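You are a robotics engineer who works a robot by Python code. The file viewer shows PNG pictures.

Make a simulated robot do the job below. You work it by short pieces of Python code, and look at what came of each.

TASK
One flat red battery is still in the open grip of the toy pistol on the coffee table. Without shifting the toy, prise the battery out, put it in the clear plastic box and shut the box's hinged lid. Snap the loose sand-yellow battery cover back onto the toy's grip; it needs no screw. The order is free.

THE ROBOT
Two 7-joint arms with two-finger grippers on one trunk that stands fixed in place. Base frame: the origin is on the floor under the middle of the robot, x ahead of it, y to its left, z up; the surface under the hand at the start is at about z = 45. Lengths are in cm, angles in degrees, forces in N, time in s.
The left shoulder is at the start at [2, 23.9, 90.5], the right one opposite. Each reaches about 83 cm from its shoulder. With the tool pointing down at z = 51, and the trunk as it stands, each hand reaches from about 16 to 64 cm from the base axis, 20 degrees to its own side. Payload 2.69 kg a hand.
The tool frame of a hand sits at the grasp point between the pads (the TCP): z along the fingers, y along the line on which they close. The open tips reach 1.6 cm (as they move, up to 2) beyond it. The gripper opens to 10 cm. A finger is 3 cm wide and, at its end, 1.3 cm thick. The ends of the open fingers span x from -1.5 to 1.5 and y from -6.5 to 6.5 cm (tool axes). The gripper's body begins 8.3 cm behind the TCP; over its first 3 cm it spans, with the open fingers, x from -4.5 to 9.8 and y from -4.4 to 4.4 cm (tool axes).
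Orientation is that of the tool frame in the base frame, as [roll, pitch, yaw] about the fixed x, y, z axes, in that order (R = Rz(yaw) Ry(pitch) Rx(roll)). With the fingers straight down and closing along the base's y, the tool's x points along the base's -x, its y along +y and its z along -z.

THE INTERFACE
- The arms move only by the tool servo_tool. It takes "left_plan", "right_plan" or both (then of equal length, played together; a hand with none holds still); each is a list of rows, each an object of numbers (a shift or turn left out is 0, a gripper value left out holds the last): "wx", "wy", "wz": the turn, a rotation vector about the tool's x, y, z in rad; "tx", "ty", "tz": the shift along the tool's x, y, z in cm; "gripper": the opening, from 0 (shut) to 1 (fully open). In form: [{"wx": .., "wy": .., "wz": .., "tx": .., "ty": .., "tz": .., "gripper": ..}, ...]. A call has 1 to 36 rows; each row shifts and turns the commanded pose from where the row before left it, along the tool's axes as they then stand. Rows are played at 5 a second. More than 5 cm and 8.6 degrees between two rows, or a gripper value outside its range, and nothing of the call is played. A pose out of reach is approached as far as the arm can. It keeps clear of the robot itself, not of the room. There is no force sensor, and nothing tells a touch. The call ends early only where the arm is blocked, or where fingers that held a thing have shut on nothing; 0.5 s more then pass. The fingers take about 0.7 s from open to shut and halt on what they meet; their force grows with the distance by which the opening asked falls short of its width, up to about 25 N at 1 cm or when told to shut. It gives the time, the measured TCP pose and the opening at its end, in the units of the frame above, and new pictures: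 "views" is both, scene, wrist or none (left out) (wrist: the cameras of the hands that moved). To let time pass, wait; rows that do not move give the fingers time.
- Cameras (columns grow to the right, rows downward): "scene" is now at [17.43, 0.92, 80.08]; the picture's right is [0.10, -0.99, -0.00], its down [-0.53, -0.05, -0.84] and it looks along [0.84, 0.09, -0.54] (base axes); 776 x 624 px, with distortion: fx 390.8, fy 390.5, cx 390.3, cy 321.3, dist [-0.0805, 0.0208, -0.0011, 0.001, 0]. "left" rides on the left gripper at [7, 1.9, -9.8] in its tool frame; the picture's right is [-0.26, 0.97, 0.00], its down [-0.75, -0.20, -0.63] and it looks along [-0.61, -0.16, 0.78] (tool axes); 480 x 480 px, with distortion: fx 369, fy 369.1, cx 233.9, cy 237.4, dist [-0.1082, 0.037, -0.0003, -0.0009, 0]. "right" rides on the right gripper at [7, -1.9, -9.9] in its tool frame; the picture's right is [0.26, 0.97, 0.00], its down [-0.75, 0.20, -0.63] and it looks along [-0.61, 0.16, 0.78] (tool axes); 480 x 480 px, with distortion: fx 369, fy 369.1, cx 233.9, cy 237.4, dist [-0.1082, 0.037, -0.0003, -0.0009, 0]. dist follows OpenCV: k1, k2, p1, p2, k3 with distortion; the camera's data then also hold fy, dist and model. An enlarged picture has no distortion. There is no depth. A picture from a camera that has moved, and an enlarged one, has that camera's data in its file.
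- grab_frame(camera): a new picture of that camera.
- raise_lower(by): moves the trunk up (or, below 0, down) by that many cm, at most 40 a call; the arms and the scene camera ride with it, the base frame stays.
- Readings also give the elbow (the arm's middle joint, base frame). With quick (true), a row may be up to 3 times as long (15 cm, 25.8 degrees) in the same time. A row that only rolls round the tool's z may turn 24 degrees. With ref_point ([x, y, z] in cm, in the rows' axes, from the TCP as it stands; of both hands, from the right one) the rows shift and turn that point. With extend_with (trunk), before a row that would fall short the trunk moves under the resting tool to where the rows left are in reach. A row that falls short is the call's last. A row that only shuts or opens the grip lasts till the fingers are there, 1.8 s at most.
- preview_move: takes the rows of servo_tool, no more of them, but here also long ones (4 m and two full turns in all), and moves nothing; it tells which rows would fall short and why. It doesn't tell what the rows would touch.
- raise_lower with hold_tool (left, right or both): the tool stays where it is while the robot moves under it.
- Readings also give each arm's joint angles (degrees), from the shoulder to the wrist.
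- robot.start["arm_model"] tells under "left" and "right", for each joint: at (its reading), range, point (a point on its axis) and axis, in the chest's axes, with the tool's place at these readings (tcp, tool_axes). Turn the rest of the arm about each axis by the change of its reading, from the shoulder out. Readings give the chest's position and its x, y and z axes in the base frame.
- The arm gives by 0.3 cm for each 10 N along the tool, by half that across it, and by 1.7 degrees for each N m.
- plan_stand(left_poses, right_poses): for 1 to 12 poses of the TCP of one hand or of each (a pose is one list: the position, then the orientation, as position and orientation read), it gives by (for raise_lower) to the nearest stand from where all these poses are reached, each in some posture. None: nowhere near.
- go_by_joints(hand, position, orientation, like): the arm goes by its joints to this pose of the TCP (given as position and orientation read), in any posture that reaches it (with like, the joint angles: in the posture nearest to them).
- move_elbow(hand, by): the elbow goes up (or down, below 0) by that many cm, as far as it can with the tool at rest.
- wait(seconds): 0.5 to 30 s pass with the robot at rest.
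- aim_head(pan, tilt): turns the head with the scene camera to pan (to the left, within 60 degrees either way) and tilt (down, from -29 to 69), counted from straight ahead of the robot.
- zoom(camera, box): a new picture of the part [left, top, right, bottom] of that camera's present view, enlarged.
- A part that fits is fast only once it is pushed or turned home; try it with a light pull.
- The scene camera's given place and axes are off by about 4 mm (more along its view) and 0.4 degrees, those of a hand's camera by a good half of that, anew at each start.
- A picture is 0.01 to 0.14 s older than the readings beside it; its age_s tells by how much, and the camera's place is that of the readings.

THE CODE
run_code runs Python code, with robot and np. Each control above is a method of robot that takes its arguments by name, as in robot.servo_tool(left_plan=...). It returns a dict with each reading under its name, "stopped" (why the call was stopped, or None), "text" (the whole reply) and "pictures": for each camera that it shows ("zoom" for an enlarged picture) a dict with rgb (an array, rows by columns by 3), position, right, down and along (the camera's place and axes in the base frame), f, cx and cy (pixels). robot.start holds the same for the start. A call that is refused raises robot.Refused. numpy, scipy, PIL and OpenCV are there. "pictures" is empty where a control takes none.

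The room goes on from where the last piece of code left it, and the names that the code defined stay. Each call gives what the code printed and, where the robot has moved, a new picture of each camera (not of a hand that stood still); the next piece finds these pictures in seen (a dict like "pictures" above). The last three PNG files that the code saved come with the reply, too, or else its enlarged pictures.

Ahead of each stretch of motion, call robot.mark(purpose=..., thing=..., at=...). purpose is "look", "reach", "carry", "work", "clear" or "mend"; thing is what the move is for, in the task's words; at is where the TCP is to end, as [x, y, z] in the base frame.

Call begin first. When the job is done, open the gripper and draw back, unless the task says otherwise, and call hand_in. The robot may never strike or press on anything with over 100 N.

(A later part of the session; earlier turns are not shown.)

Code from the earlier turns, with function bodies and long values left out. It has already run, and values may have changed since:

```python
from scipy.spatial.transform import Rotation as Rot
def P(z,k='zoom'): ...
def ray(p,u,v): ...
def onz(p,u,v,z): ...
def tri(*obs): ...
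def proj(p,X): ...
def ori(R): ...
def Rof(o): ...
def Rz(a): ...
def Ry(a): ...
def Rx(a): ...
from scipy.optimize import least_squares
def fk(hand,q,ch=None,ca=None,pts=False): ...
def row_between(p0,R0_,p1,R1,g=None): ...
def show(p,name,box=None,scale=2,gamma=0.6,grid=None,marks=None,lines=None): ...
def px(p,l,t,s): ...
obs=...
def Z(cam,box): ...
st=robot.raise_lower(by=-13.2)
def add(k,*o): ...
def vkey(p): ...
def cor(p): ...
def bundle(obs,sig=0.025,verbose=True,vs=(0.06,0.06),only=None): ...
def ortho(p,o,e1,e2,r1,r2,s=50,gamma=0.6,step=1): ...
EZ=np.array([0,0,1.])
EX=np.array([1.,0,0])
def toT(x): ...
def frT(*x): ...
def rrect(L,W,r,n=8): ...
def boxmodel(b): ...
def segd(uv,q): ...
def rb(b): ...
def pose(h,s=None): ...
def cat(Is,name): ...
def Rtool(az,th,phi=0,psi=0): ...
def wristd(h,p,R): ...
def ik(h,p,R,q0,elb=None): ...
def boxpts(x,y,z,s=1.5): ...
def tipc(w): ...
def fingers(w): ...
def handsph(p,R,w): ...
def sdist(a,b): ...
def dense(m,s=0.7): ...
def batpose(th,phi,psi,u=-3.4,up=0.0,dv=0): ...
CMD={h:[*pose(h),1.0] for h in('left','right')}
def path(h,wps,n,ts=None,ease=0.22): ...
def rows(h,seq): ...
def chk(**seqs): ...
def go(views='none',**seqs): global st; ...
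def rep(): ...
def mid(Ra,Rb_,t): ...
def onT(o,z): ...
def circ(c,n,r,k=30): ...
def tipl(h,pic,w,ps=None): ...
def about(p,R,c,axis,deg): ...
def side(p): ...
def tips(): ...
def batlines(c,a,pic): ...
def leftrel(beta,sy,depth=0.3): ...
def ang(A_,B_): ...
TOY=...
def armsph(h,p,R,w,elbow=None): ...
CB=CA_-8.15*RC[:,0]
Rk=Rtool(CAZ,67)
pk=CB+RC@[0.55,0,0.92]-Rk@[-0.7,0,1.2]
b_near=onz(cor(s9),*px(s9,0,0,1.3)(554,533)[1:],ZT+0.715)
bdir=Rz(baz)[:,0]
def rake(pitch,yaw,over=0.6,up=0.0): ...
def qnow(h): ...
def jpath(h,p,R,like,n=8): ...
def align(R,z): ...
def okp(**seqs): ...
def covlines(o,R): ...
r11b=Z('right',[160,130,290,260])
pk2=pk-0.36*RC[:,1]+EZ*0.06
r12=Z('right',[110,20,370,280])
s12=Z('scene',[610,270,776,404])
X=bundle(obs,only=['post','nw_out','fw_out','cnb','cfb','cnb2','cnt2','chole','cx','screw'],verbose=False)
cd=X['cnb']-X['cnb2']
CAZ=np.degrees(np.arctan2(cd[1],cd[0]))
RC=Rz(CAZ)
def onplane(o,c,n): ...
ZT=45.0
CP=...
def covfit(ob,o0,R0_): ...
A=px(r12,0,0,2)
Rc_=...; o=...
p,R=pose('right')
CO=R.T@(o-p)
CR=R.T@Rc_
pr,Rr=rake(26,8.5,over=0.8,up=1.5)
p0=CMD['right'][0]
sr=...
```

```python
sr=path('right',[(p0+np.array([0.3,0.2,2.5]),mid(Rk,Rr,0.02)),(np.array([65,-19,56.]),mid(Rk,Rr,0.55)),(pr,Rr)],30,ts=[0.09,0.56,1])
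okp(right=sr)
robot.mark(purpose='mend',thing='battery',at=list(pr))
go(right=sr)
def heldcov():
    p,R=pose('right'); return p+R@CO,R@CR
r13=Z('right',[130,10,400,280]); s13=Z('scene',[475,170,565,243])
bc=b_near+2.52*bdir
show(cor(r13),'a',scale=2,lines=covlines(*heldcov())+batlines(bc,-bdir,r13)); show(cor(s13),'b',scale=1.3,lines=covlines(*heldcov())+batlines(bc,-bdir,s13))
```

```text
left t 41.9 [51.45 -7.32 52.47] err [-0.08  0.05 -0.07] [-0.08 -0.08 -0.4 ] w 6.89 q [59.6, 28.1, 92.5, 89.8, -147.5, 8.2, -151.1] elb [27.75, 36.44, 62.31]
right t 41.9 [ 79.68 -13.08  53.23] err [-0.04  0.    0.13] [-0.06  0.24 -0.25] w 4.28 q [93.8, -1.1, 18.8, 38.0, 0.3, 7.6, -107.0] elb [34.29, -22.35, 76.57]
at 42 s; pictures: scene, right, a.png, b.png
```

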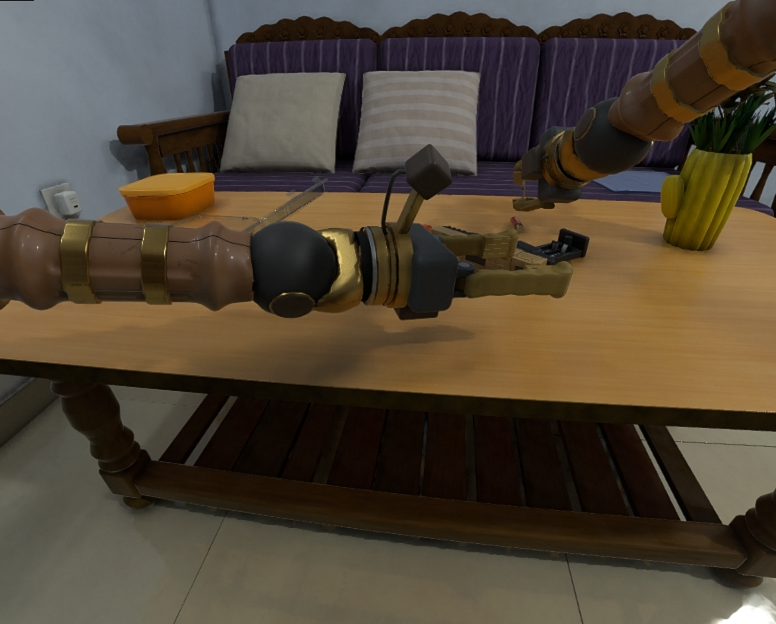

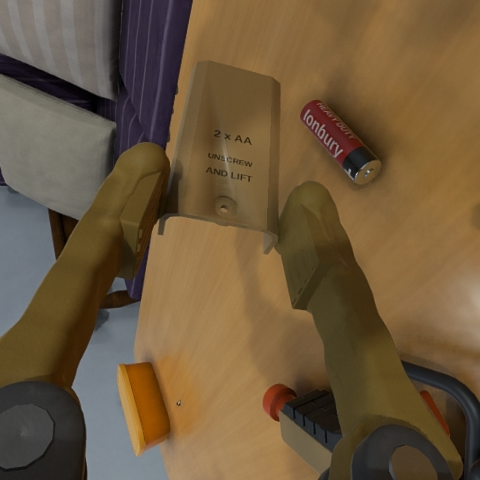

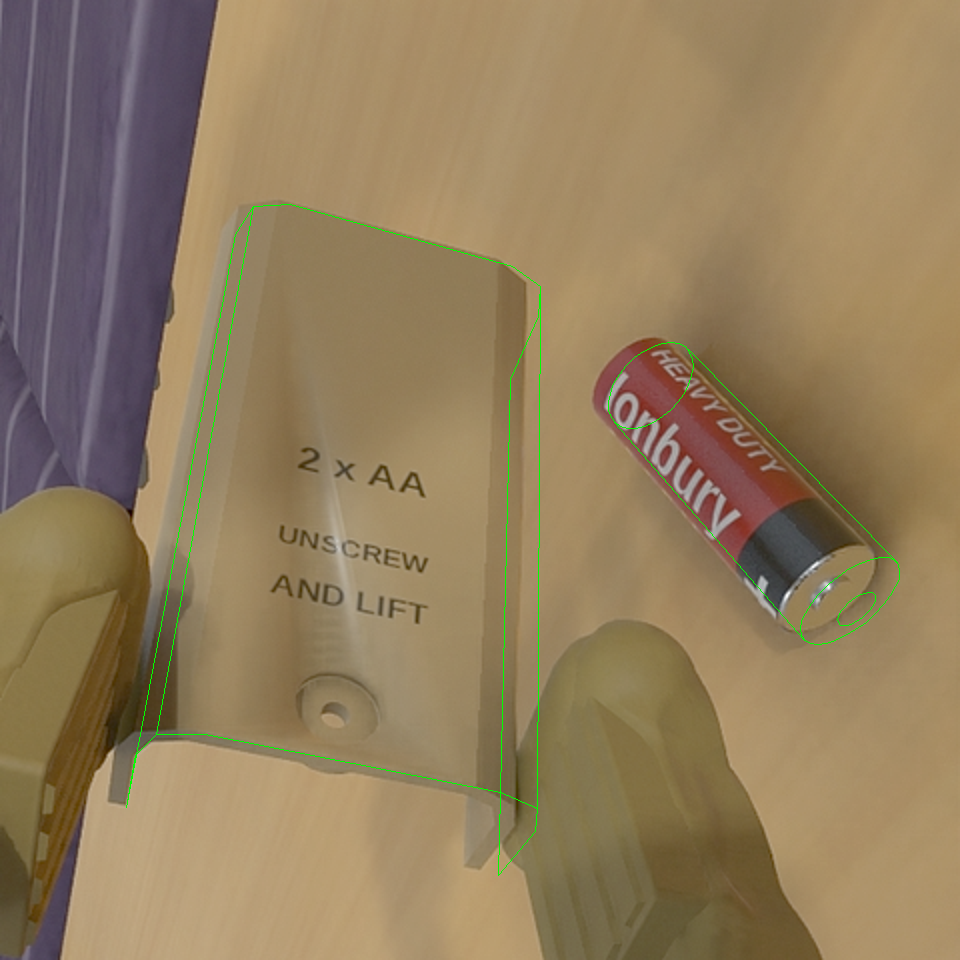

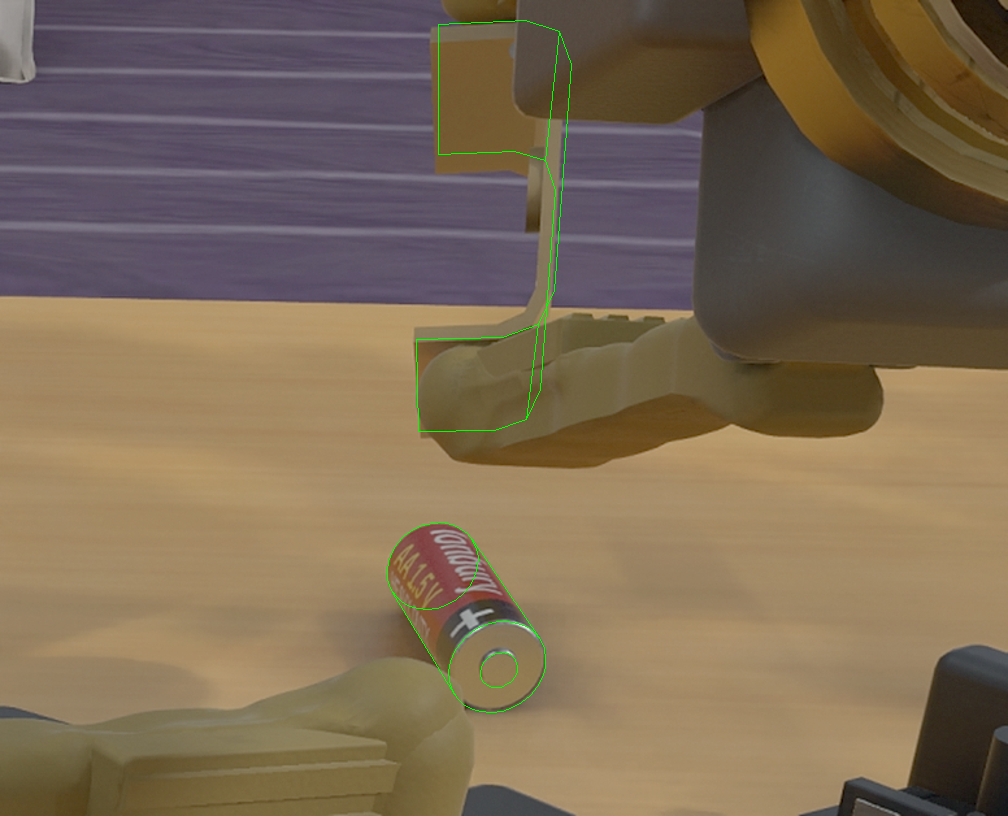

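```python
def camM(p):
    q=cor(p); return q['position'],np.stack([q['right'],q['down'],q['along']],1)
c0,M0=camM(r12); COc=np.linalg.solve(M0,o-c0); CRc=np.linalg.solve(M0,Rc_)
def covcam(p):
    c,M=camM(p); return c+M@COc,M@CRc
r13b=Z('right',[285,85,395,195]); show(r13b,'b',scale=2,grid=50)
A=px(r13,0,0,2);B=px(s13,0,0,1.3)
e1,_=tri((cor(r13),)+A(833,593)[1:],(cor(s13),)+B(498,668)[1:]); print(e1,_)
e0,_=tri((cor(r13),)+A(637,380)[1:],(cor(s13),)+B(433,566)[1:]); print(e0,_,np.linalg.norm(e1-e0))
oo,RR_=covcam(r13); print('tip edge',oo+RR_@CP['ARb'],oo+RR_@CP['ARs'],'normal',RR_[:,1])
oo2,RR2=heldcov(); print('tip edge by tcp',oo2+RR2@CP['ARb'],oo2+RR2@CP['ARs'])
print('tip edge by scene',onplane(B(421,437),oo+RR_@CP['ARb'],EX))
bdir=(e0-e1); bdir[2]=0; bdir/=np.linalg.norm(bdir)
show(cor(r13),'a',scale=2,lines=covlines(oo,RR_)+batlines((e0+e1)/2,-bdir,r13))
p,R=pose('right'); print(R.T@(r13['position']-p))
```

```text
[ 81.14 -13.34  45.66] [0.09, 0.09]
[ 86.04 -13.16  45.68] [0.09, 0.09] 4.899658787029823
tip edge [ 86.72 -12.69  47.74] [ 86.51 -13.82  47.85] normal [0.42 0.01 0.91]
tip edge by tcp [ 86.57 -12.76  47.59] [ 86.36 -13.88  47.71]
tip edge by scene [ 86.72 -12.83  47.48]
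[ 6.93 -2.01 -9.83]
at 42 s; pictures: b.png, a.png
```

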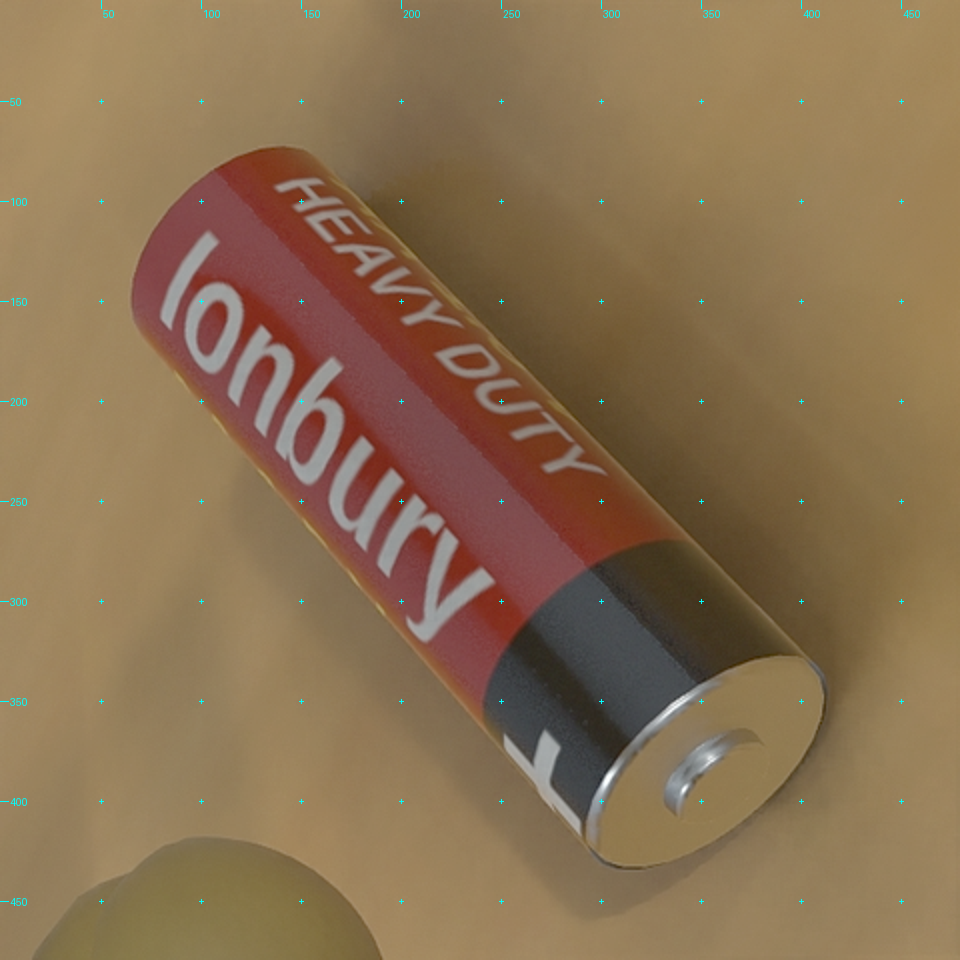

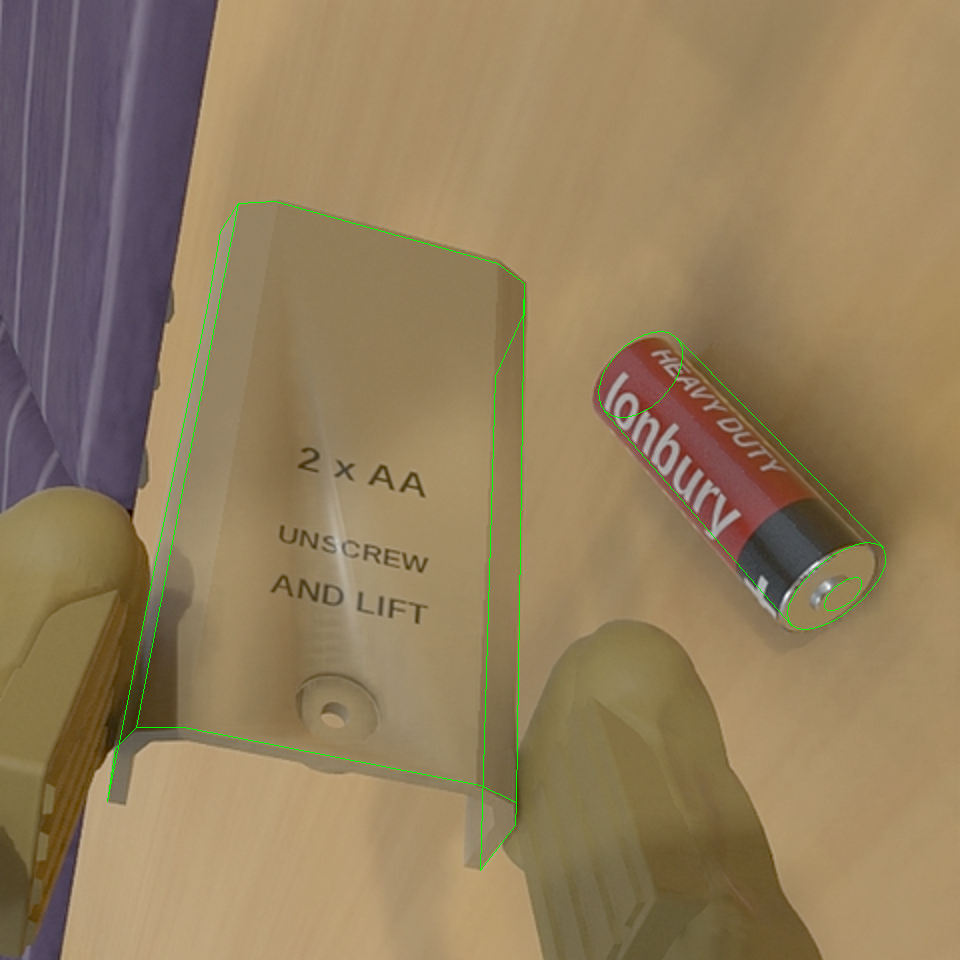

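```python
pd_=pr+0.4*bdir-1.62*EZ; print(wristd('right',pd_,Rr))
sr=path('right',[(pr+0.4*bdir-0.8*EZ,Rr),(pd_,Rr)],5)+[(pd_,Rr,0.0)]+[(pd_-k*bdir,Rr,0.0) for k in(0.15,0.45,0.85,1.3,1.7,2.0)]
okp(right=sr); print([round(sdist(handsph(pd_-k*bdir,Rr,4.3),TOY),2) for k in(0,2,4,5,6)])
robot.mark(purpose='mend',thing='battery',at=list(pd_-5.3*bdir))
go(right=sr)
r14=Z('right',[180,20,400,240]); s14=Z('scene',[475,185,575,266])
show(r14,'a',scale=2); show(s14,'b',scale=1.3)
```

```text
63.02403751112099
[2.66, 1.84, 1.09, 0.67, 0.26]
left t 44.8 [51.44 -7.32 52.47] err [-0.09  0.05 -0.07] [-0.08 -0.08 -0.3 ] w 6.89 q [59.6, 28.1, 92.5, 89.8, -147.5, 8.2, -151.1] elb [27.75, 36.44, 62.31]
right t 44.8 [ 77.94 -13.08  51.66] err [-0.18  0.06  0.18] [-0.06  0.24 -0.15] w 4.28 q [94.9, 2.4, 24.7, 46.6, 2.9, 13.8, -116.0] elb [34.53, -24.04, 77.49]
at 45 s; pictures: scene, right, a.png, b.png
```

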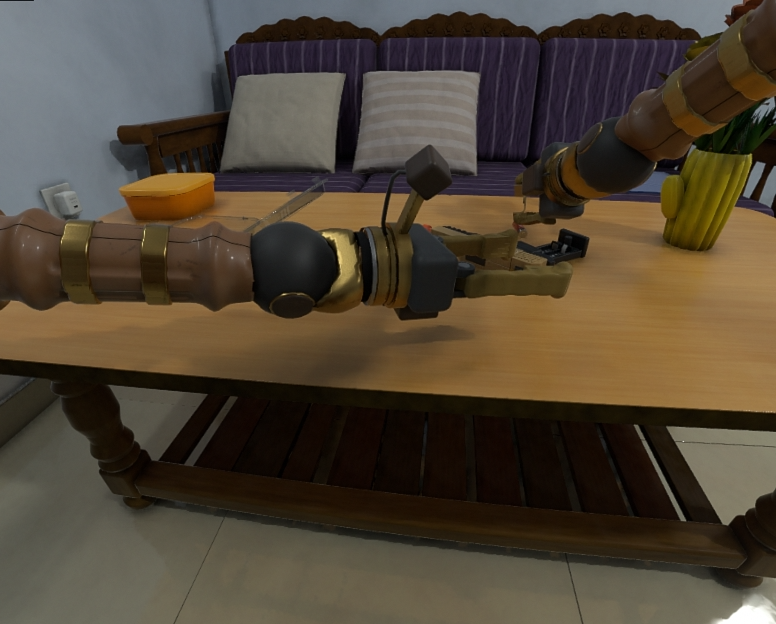

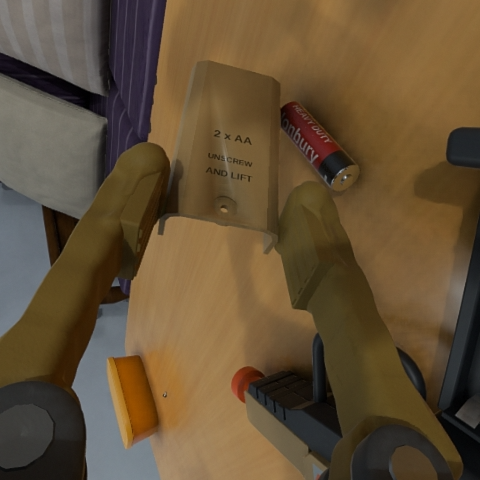

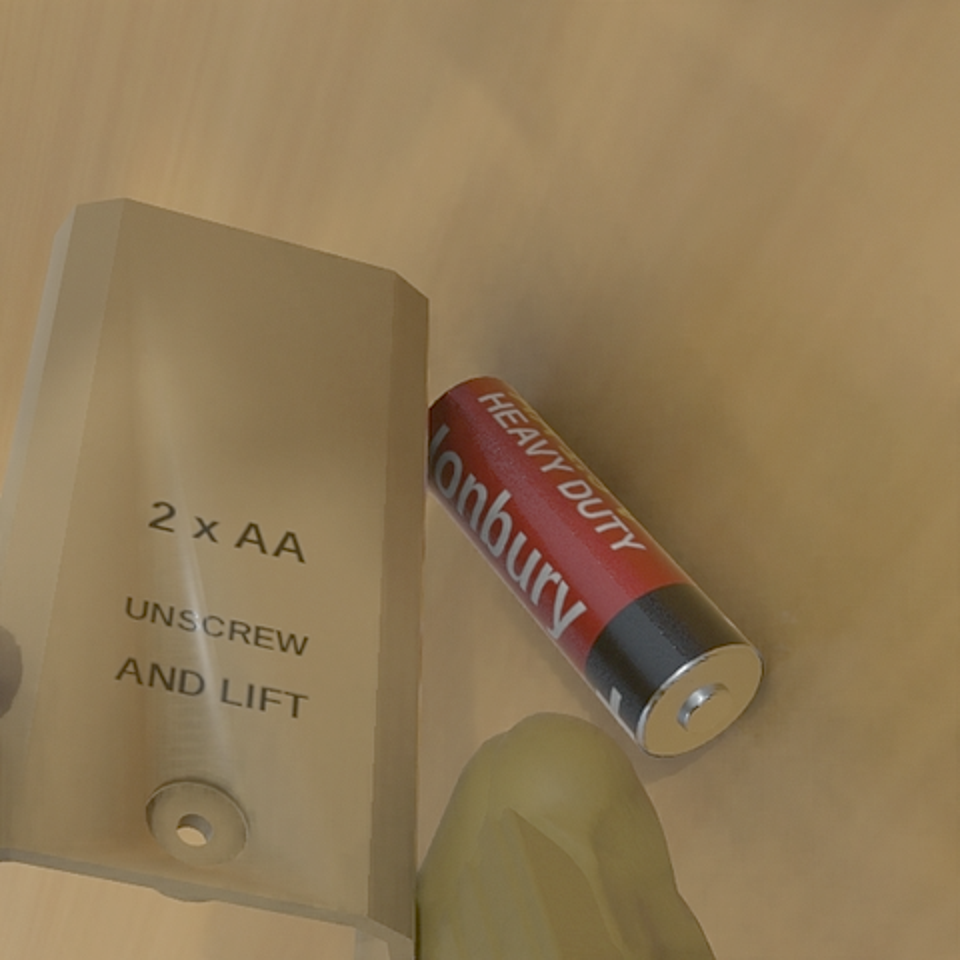

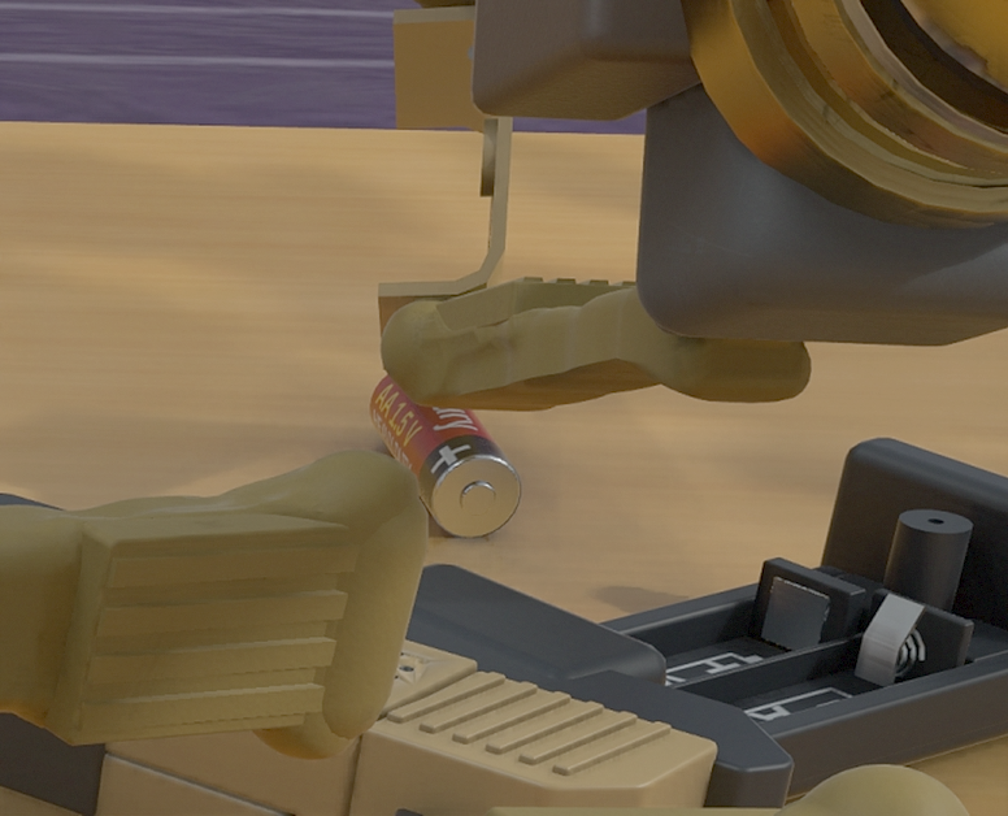

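```python
A=px(r14,0,0,2);B=px(s14,0,0,1.3)
e1,_=tri((cor(r14),)+A(706,711)[1:],(cor(s14),)+B(478,498)[1:]); print(e1,_)
print(onz(cor(r14),*A(468,425)[1:],e1[2]))
# finer toy model
def slab(us,vs,z): return [[*frT(u,v,z-0.4),0.4] for u in np.arange(us[0]+.3,us[1]-.29,0.35) for v in np.arange(vs[0]+.3,vs[1]-.29,0.5)]
sd_=np.array([.643,.766]); sn=np.array([.766,-.643])
TOY=np.array(slab((-10.5,-7.6),(-2.15,2.15),1.85)+slab((-7.6,0.6),(-2.15,2.15),0.65)+slab((0.6,1.4),(-2.5,2.5),1.95)+slab((-0.45,0.45),(-0.45,0.45),1.5)+slab((-11,-6),(2,8),0.8)+[[*(np.array([66.7,-9.0])+t*sd_+s*sn),47.75,0.4] for t in np.arange(-5.5,14,0.6) for s in np.arange(-2.6,1.6,0.6)]+[[64.55,-8.65,48.1,0.45]])
for th in(40,45,50,53):
    R=Rtool(2,th)
    print(th,[(x,round(wristd('right',p,R),1),round(sdist(handsph(p,R,2.6),TOY),2)) for x in(76,76.5,77,77.5,78) for p in[np.array([x,-13.4,45.8])-R@[-0.7,0,1.12]]])
```

```text
[ 78.89 -13.47  45.67] [0.01, 0.01]
[ 83.82 -13.35  45.67]
40 [(76, np.float64(63.4), 0.54), (76.5, np.float64(63.9), 0.81), (77, np.float64(64.4), 1.08), (77.5, np.float64(64.8), 1.35), (78, np.float64(65.3), 1.55)]
45 [(76, np.float64(62.3), 0.43), (76.5, np.float64(62.8), 0.7), (77, np.float64(63.3), 0.92), (77.5, np.float64(63.8), 1.16), (78, np.float64(64.2), 1.4)]
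50 [(76, np.float64(61.4), 0.31), (76.5, np.float64(61.9), 0.51), (77, np.float64(62.4), 0.73), (77.5, np.float64(62.9), 0.81), (78, np.float64(63.3), 0.83)]
53 [(76, np.float64(61.0), 0.17), (76.5, np.float64(61.5), 0.29), (77, np.float64(61.9), 0.32), (77.5, np.float64(62.4), 0.34), (78, np.float64(62.9), 0.33)]
at 45 s; pictures: none, as the robot has not moved
```

```python
p0=CMD['right'][0]; bdir=Rz(1.5)[:,0]
sr=path('right',[(p0-3.9*bdir,Rr)],11)
cl=[round(sdist(handsph(a,b,4.3),TOY),2) for a,b,c in sr]; print(cl); assert min(cl)>0.5
okp(right=sr); go(right=sr)
r14=Z('right',[180,20,400,240]); s14=Z('scene',[480,190,580,271])
show(r14,'a',scale=2); show(s14,'b',scale=1.3)
```

```text
[3.0, 2.9, 2.73, 2.54, 2.37, 2.19, 2.01, 1.85, 1.66, 1.54, 1.51]
left t 47.2 [51.44 -7.32 52.48] err [-0.09  0.05 -0.06] [-0.07 -0.08 -0.3 ] w 6.89 q [59.6, 28.1, 92.5, 89.7, -147.5, 8.2, -151.1] elb [27.75, 36.44, 62.31]
right t 47.2 [ 74.11 -13.08  51.75] err [-0.11  0.16  0.27] [ 0.01 -0.15  0.02] w 4.28 q [101.2, 5.9, 24.8, 64.3, 1.0, 24.8, -115.0] elb [33.87, -25.81, 80.95]
at 47 s; pictures: scene, right, a.png, b.png
```

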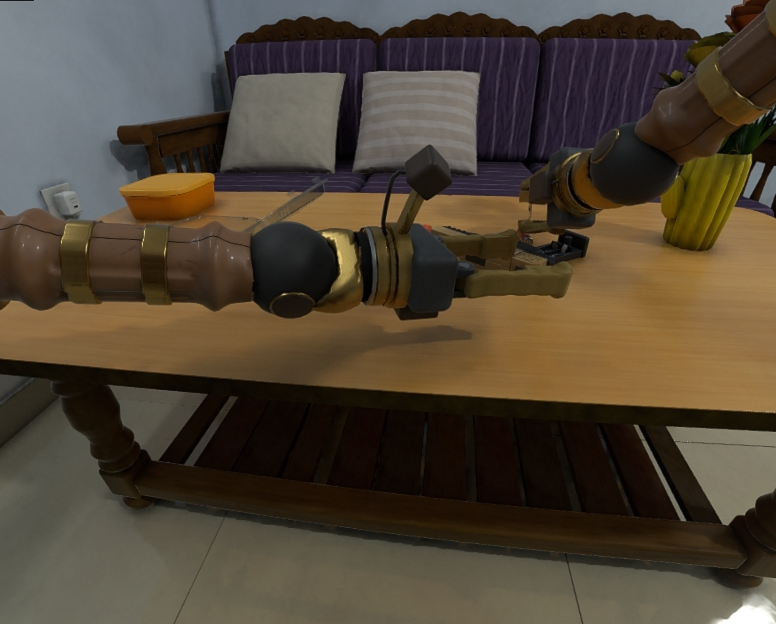

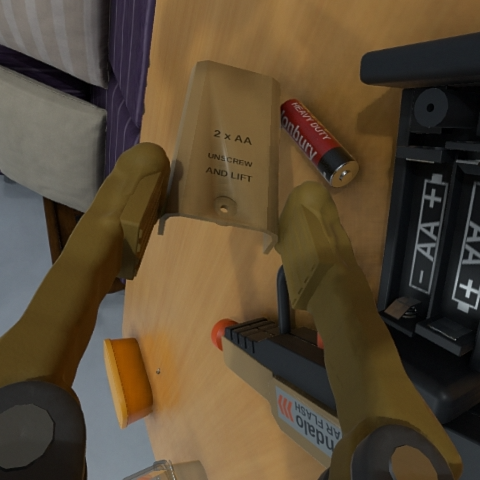

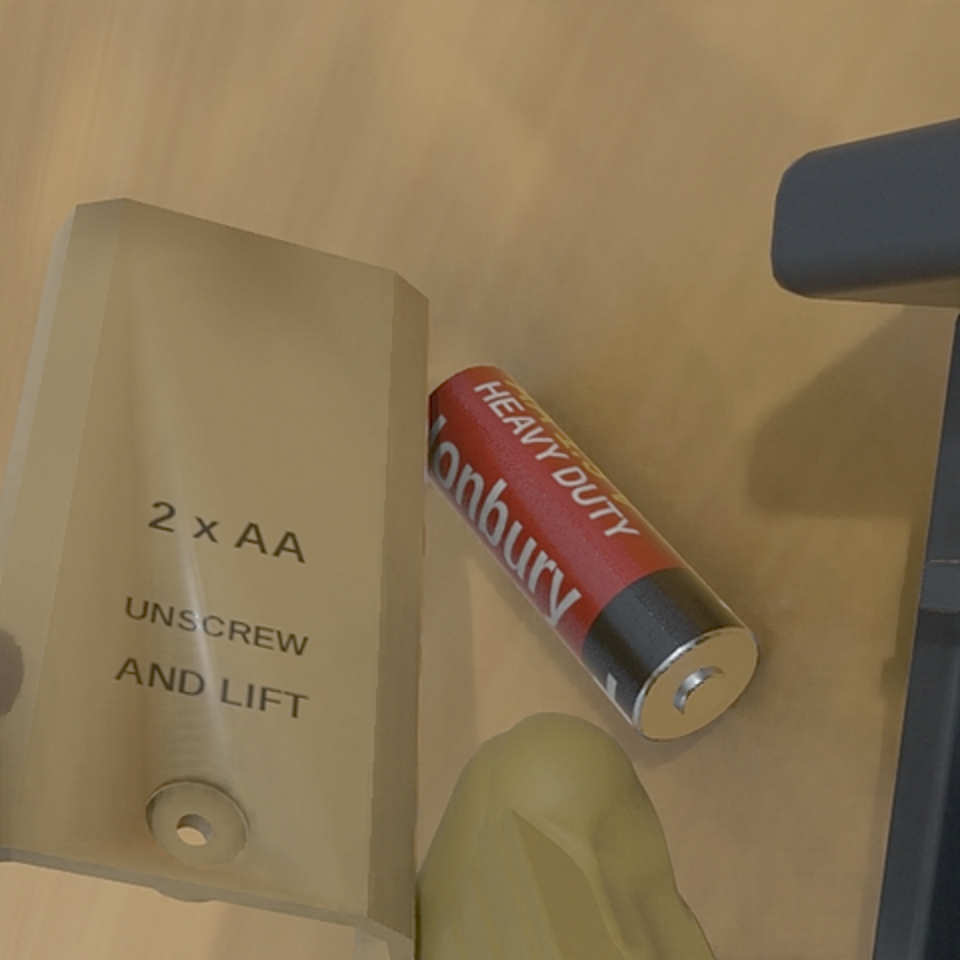

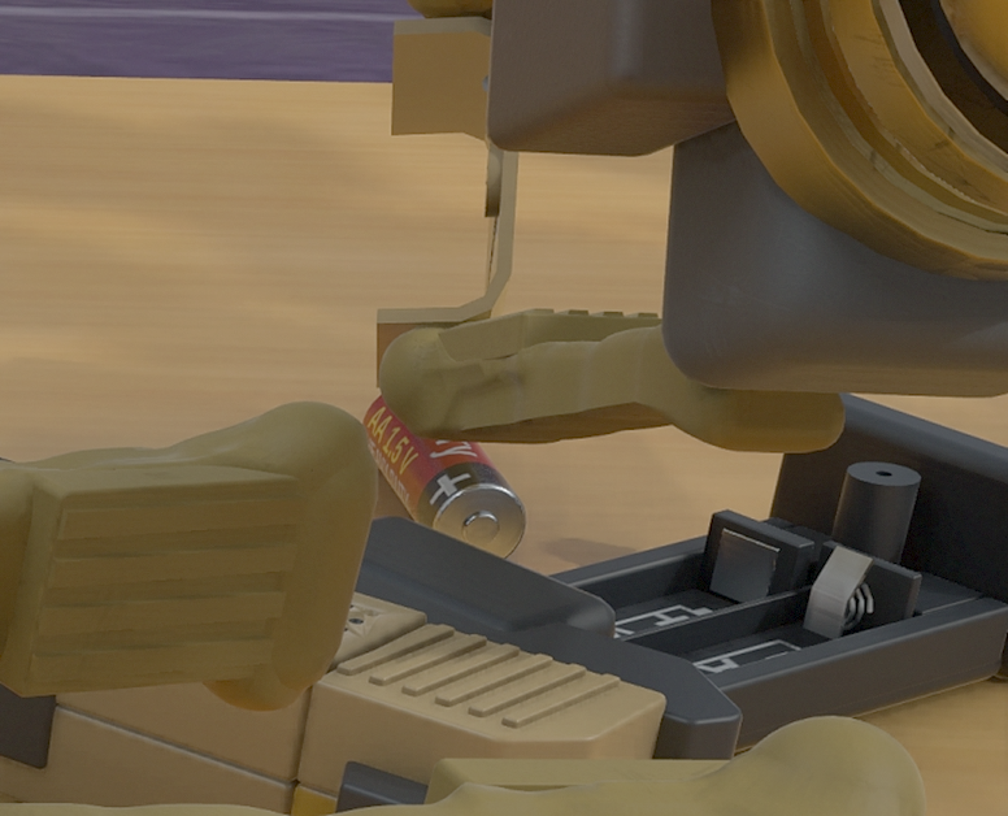

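```python
A=px(r14,0,0,2);B=px(s14,0,0,1.3)
e1,_=tri((cor(r14),)+A(703,694)[1:],(cor(s14),)+B(481,529)[1:]); e0=onz(cor(r14),*A(467,413)[1:],e1[2]); print(e1,_,e0)
baz=np.degrees(np.arctan2(*(e0-e1)[[1,0]])); print(baz)
Rf=Rtool(baz,50); pf=e1+2.4*Rz(baz)[:,0]; pf[2]=45.78; pf=pf-Rf@[-0.7,0,1.12]; print(pf,wristd('right',pf,Rf))
def putdown(c,az):
    Rc=Rz(az); o=np.array([c[0],c[1],ZT+0.03])-4.07*Rc[:,0]; R=Rc@CR.T; return o-R@CO,R
def chain(h,segs):
    sv=list(CMD[h]); out=[]
    for wps,n in segs:
        sq=path(h,wps,n,ease=0); out+=sq; CMD[h]=list(sq[-1])
    CMD[h]=sv; return out
for c in([52,-23],[56,-25]):
  for az in(20,30,40,50,60,76):
    p,R=putdown(c,az)
    sq=chain('right',[([(p+EZ*3,R)],16),([(pf+EZ*3,Rf)],16)])
    print(c,az,robot.preview_move(right_plan=rows('right',sq))['text'][:150])
```

```text
[ 75.45 -13.68  45.61] [0.02, 0.02] [ 80.38 -13.53  45.61]
1.6920240527965107
[ 77.44 -13.62  47.04] 63.165486623187405
[52, -23] 20 every row is in reach
[52, -23] 30 every row is in reach
[52, -23] 40 every row is in reach
[52, -23] 50 every row is in reach
[52, -23] 60 every row is in reach
[52, -23] 76 every row is in reach
[56, -25] 20 every row is in reach
[56, -25] 30 every row is in reach
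[56, -25] 40 every row is in reach
[56, -25] 50 every row is in reach
[56, -25] 60 every row is in reach
[56, -25] 76 every row is in reach
at 47 s; pictures: scene
```

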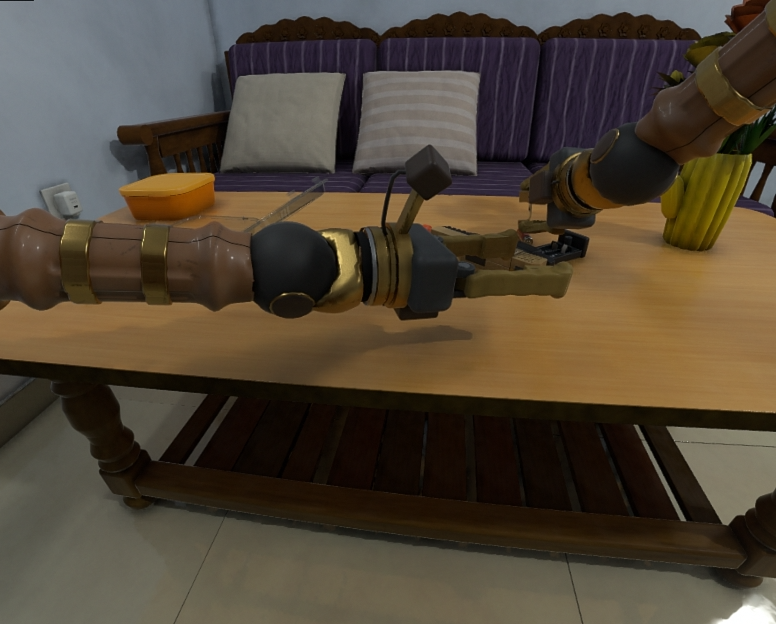

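```python
pp,Rp=putdown([53,-24],72); pp=pp-np.array([-0.18,0.1,0.11])
p0=CMD['right'][0]
sr=path('right',[(p0-0.65*bdir,Rr),(p0-1.2*bdir+2.2*EZ,Rr),(np.array([63,-20,55.5]),mid(Rr,Rp,0.5)),(pp+np.array([0.3,0.2,2.2]),mid(Rr,Rp,0.98)),(pp+0.1*EZ,Rp)],35,ts=[0.035,0.11,0.5,0.91,1],ease=0.14)
chk(right=sr); print(np.array([sdist(handsph(a,b,4.3),TOY) for a,b,c in sr]).round(1))
COV=np.array([[c,y,z] for c in np.linspace(0,8.15,9) for y in(-2.15,0,2.15) for z in(0,1.8)])
def covs(a,b): return np.c_[a+(CO+COV@CR.T)@b.T,np.zeros(len(COV))]
print(np.array([sdist(covs(a,b),TOY) for a,b,c in sr]).round(1)); print(np.array([covs(a,b)[:,2].min() for a,b,c in sr]).round(1))
```

```text
right 35 max step 1.48 7.23 wrist 57.32
every row is in reach
arm-arm [ 5.9  5.8  5.5  5.4  5.5  5.6  5.6  5.7  6.1  6.9  7.8  8.6  9.3 10.
 10.8 10.9 11.3 11.9 12.4 12.7 13.1 13.7 13.9 14.1 14.4 14.6 14.9 15.2
 15.4 15.6 15.8 15.9 16.  16.1 16.1]
right box [24.2 24.2 24.2 24.2 24.1 24.2 24.4 24.8 25.4 26.  26.9 27.9 28.7 29.3
 29.9 30.6 31.2 31.9 32.6 33.5 34.5 35.5 36.4 37.3 38.2 39.  39.8 40.4
 41.  41.3 41.5 41.7 41.8 41.9 41.9] low 45.32
[ 1.5  1.4  1.3  1.5  2.5  3.1  3.3  3.4  3.6  3.8  4.1  4.3  4.7  5.2
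  5.6  6.1  6.7  7.2  7.8  8.6  9.4 10.2 11.1 12.  12.8 13.5 14.1 14.6
 15.  15.2 15.2 15.3 15.3 15.3 15.3]
[2.4 2.3 2.3 2.5 3.4 4.  4.2 4.2 4.  4.  4.  4.2 4.6 4.9 5.3 5.8 6.1 6.4
 6.5 6.3 6.  5.6 5.5 5.8 6.4 7.1 7.9 8.6 9.1 9.4 9.6 9.7 9.8 9.8 9.8]
[45.9 45.9 45.9 46.2 47.4 48.1 48.5 49.  49.5 50.  50.5 51.1 51.6 52.1
 52.4 52.4 52.4 52.4 52.3 52.1 51.8 51.4 50.9 50.5 49.9 49.4 48.8 48.2
 47.6 47.  46.3 45.8 45.4 45.1 45. ]
at 47 s; pictures: scene
```

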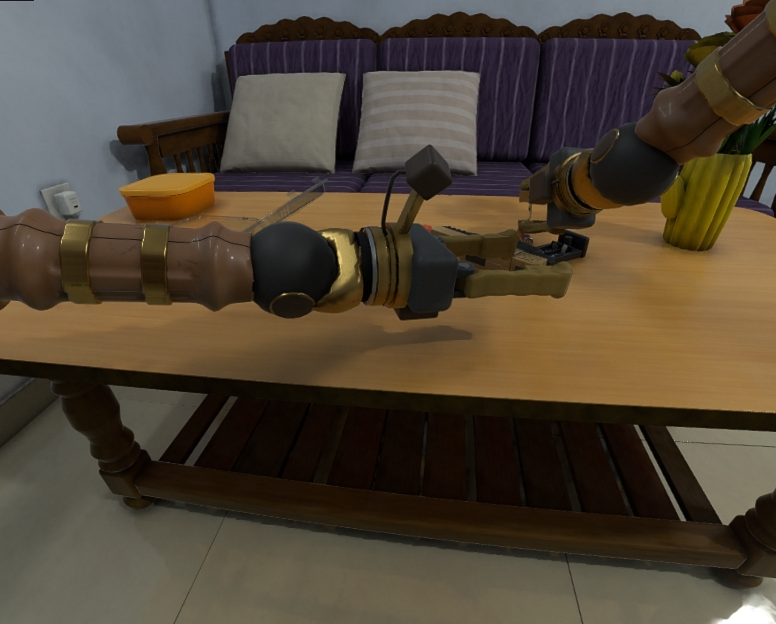

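```python
robot.mark(purpose='mend',thing='battery cover',at=list(pp))
go(right=sr+[(sr[-1][0],sr[-1][1],0.56)])
s15=Z('scene',[490,205,570,270]); show(s15,'a',scale=1.3,grid=50)
```

```text
left t 54.6 [51.45 -7.32 52.47] err [-0.08  0.05 -0.07] [-0.07 -0.08 -0.3 ] w 6.89 q [59.6, 28.1, 92.5, 89.8, -147.5, 8.2, -151.1] elb [27.75, 36.44, 62.31]
right t 54.6 [ 51.63 -28.22  47.26] err [-0.13 -0.08  0.11] [0.19 0.14 0.28] w 5.56 q [103.9, 29.9, -2.6, 76.3, -110.6, 71.0, -153.6] elb [29.76, -40.16, 81.09]
at 55 s; pictures: scene, right, a.png
```

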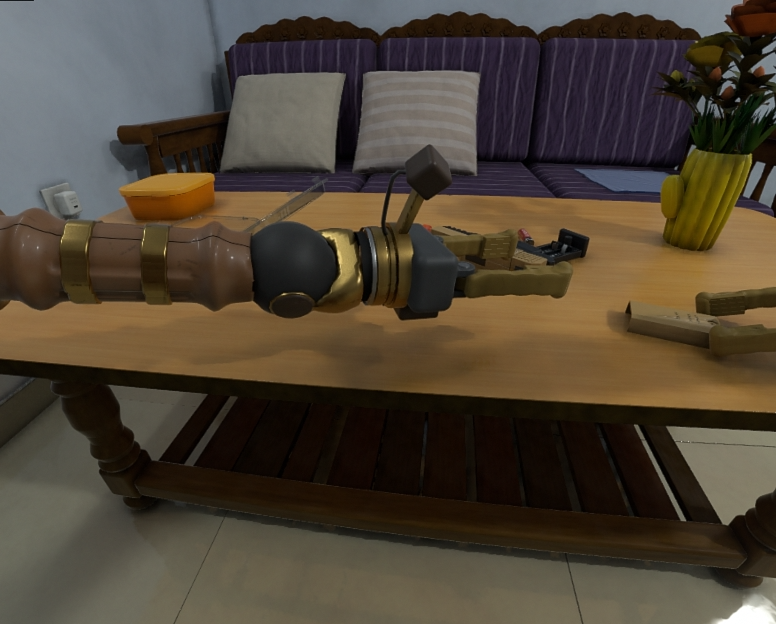

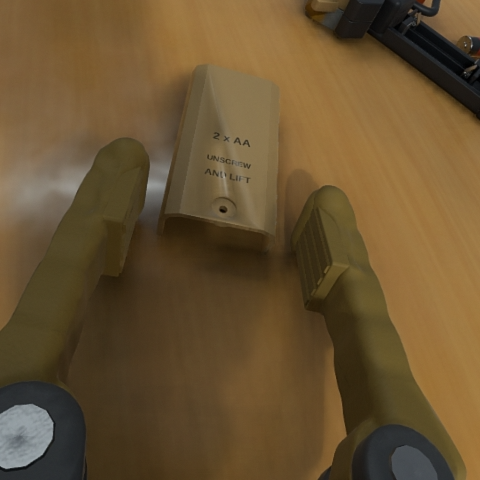

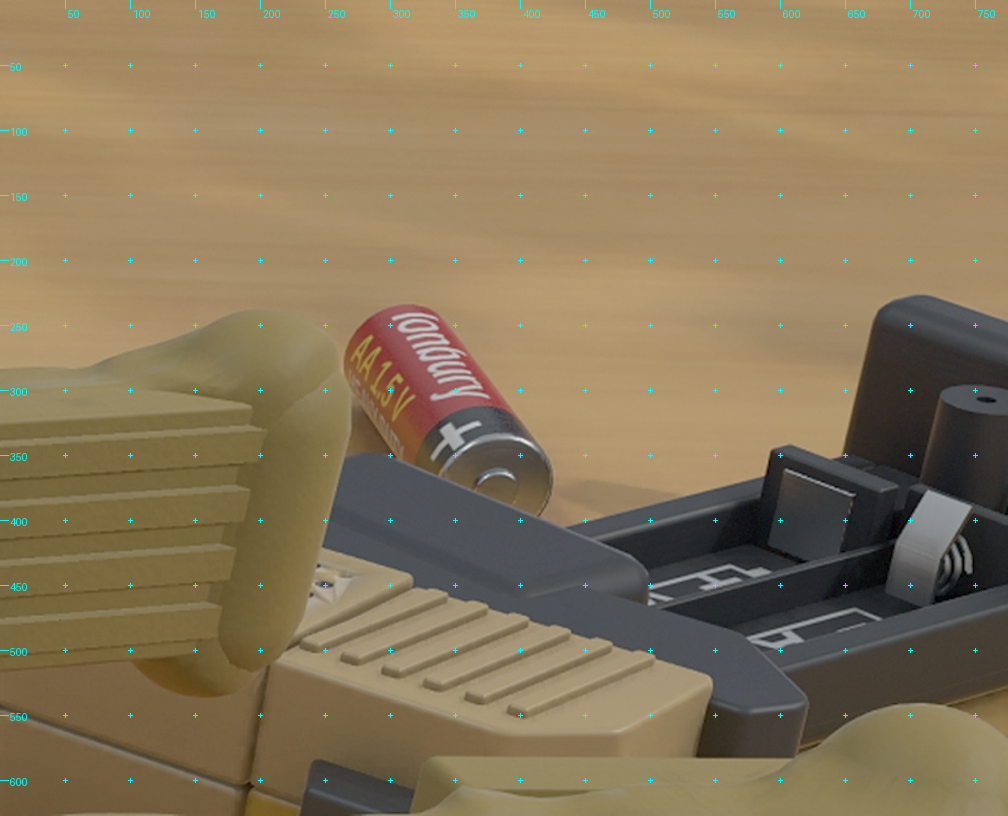

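```python
A=px(s15,0,0,1.3)
e1=onz(cor(s15),*A(497,489)[1:],45.65); e0=onz(cor(s15),*A(399,356)[1:],45.65); print(e1,e0)
s15c=Z('scene',[610,275,740,380]); r15c=Z('right',[130,40,350,260])
baz=1.8; bdir=Rz(baz)[:,0]
Rf=Rtool(baz,50); pf=e1+2.4*bdir; pf[2]=45.74; pf=pf-Rf@[-0.7,0,1.12]; print(pf,wristd('right',pf,Rf))
p0,R0c=CMD['right'][:2]
sr=path('right',[(p0+np.array([0,-0.4,2.6]),mid(R0c,Rf,0.02),0.56),(np.array([66,-19,54]),mid(R0c,Rf,0.6),0.4),(pf+EZ*2.2,Rf,0.27)],22,ts=[0.1,0.58,1])
chk(right=sr); print(np.array([sdist(handsph(a,b,c*10),TOY) for a,b,c in sr]).round(1))
```

```text
[ 74.71 -13.72  45.65] [ 79.5  -13.38  45.65]
[ 76.7  -13.66  47.  ] 62.461308943890124
right 22 max step 2.8 6.25 wrist 61.89
every row is in reach
arm-arm [14.8 14.8 14.7 14.6 14.3 13.6 12.7 12.2 12.  11.1 11.  11.2 11.3 10.5
  9.5  8.7  7.9  7.6  7.8  7.9  7.5  7.4]
right box [41.5 41.5 41.4 41.3 40.8 39.6 37.9 35.9 34.  32.1 30.5 29.3 28.6 28.1
 27.6 27.2 26.7 25.8 25.  24.4 24.  23.9] low 45.41
[15.2 15.3 15.5 15.7 15.6 14.8 13.6 11.9  9.5  7.1  5.3  4.4  4.4  3.9
  3.4  2.8  2.   1.3  1.4  1.5  1.6  1.7]
at 55 s; pictures: scene, 306_zoom.png, 307_zoom.png
```

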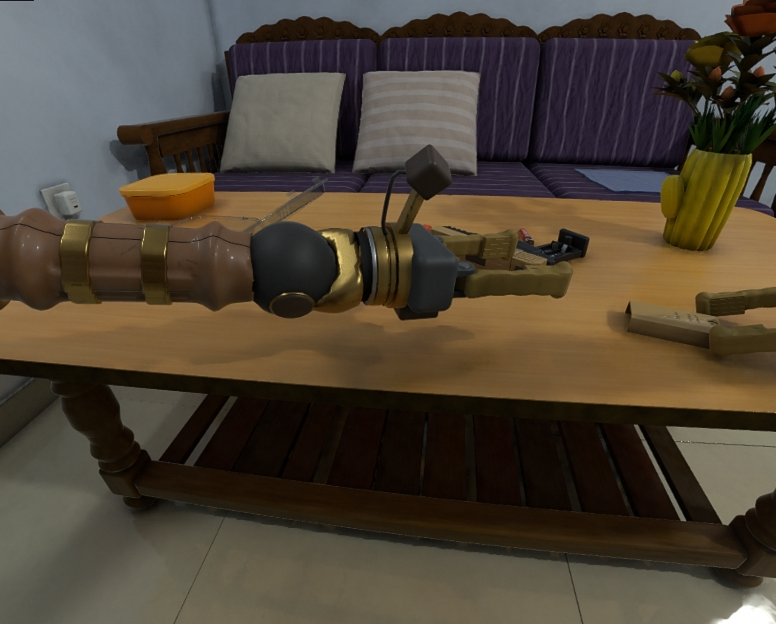

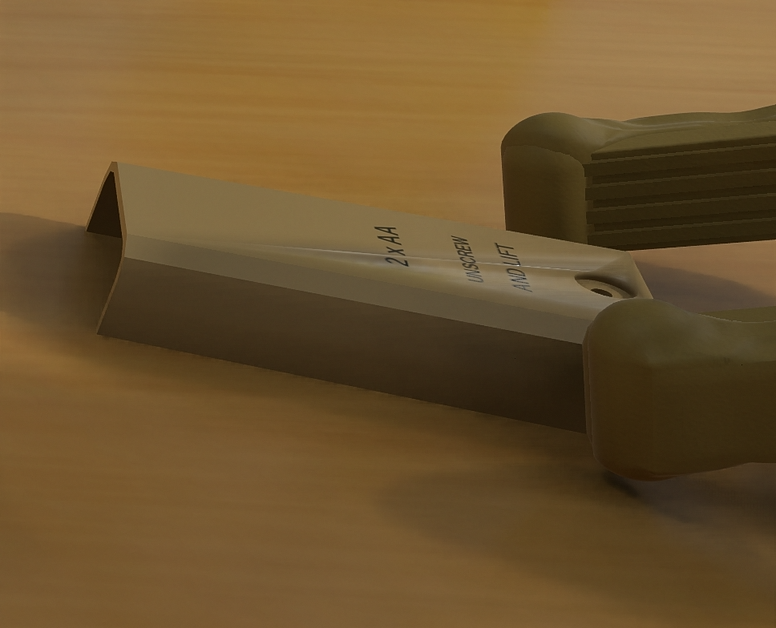

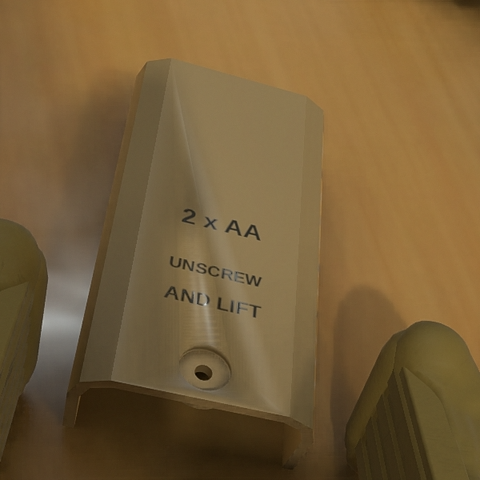

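```python
o,Rc_=heldcov()
o,Rc_=covfit([('Lb',(r15c,64,425)),('Lc',(r15c,78,382)),('Rt',(r15c,291,417)),('Rb',(r15c,293,468)),('hole',(r15c,204,372)),('x',(r15c,212,221)),('ALt',(r15c,171,58)),('ARt',(r15c,307,96)),('ALb',(s15c,97,334)),('ALc',(s15c,127,257)),('ARb',(s15c,85,232)),('x',(s15c,394,251))],o,Rc_)
print(o,Rot.from_matrix(Rc_).as_euler('xyz',degrees=True)); COV_O,COV_R=o,Rc_
COVS=np.c_[o+COV@Rc_.T,np.full(len(COV),0.1)]
baz=2.8; bdir=Rz(baz)[:,0]
Rf=Rtool(baz,50); pf=e1+2.6*bdir; pf[2]=45.74; pf=pf-Rf@[-0.7,0,1.12]
sr=path('right',[(p0+np.array([0,-0.4,2.8]),mid(R0c,Rf,0.02),0.56),(np.array([68,-18,55.5]),mid(R0c,Rf,0.66),0.4),(pf+EZ*2.4,Rf,0.27)],23,ts=[0.11,0.63,1])
c1=min(sdist(handsph(a,b,c*10),TOY) for a,b,c in sr); c2=np.array([sdist(handsph(a,b,c*10),COVS) for a,b,c in sr]); print(c1,c2.round(1)); assert c1>1.4 and c2.min()>0.3
okp(right=sr)
robot.mark(purpose='mend',thing='battery',at=list(pf))
go(right=sr)
r16=Z('right',[120,100,360,340]); s16=Z('scene',[480,180,590,270])
bc=e1+2.52*bdir
show(cor(r16),'a',scale=2,lines=batlines(bc,-bdir,r16),marks=[X['post'],X['fw_out']]); show(cor(s16),'b',scale=1.3,lines=tipl('right',s16,st['right_width']))
```

```text
fit res 0.087
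[ 51.81 -27.87  45.09] [ 0.89  0.76 71.74]
1.8606336096026586 [ 0.5  0.5  0.5  1.1  1.8  2.5  3.4  4.2  5.   5.9  7.7  9.   9.5 10.
 10.5 10.9 11.3 11.3 11.2 11.2 11.2 11.2 11.3]
left t 59.7 [51.45 -7.31 52.48] err [-0.08  0.06 -0.06] [-0.07 -0.08 -0.3 ] w 6.89 q [59.7, 28.2, 92.5, 89.9, -147.4, 8.1, -151.1] elb [27.8, 36.35, 62.48]
right t 59.7 [ 76.66 -13.63  49.47] err [-0.24 -0.02  0.07] [ 0.3   0.41 -0.02] w 2.71 q [96.4, -9.1, 1.2, 39.8, -38.7, -7.8, -137.5] elb [34.04, -18.77, 77.96]
at 60 s; pictures: scene, right, a.png, b.png
```

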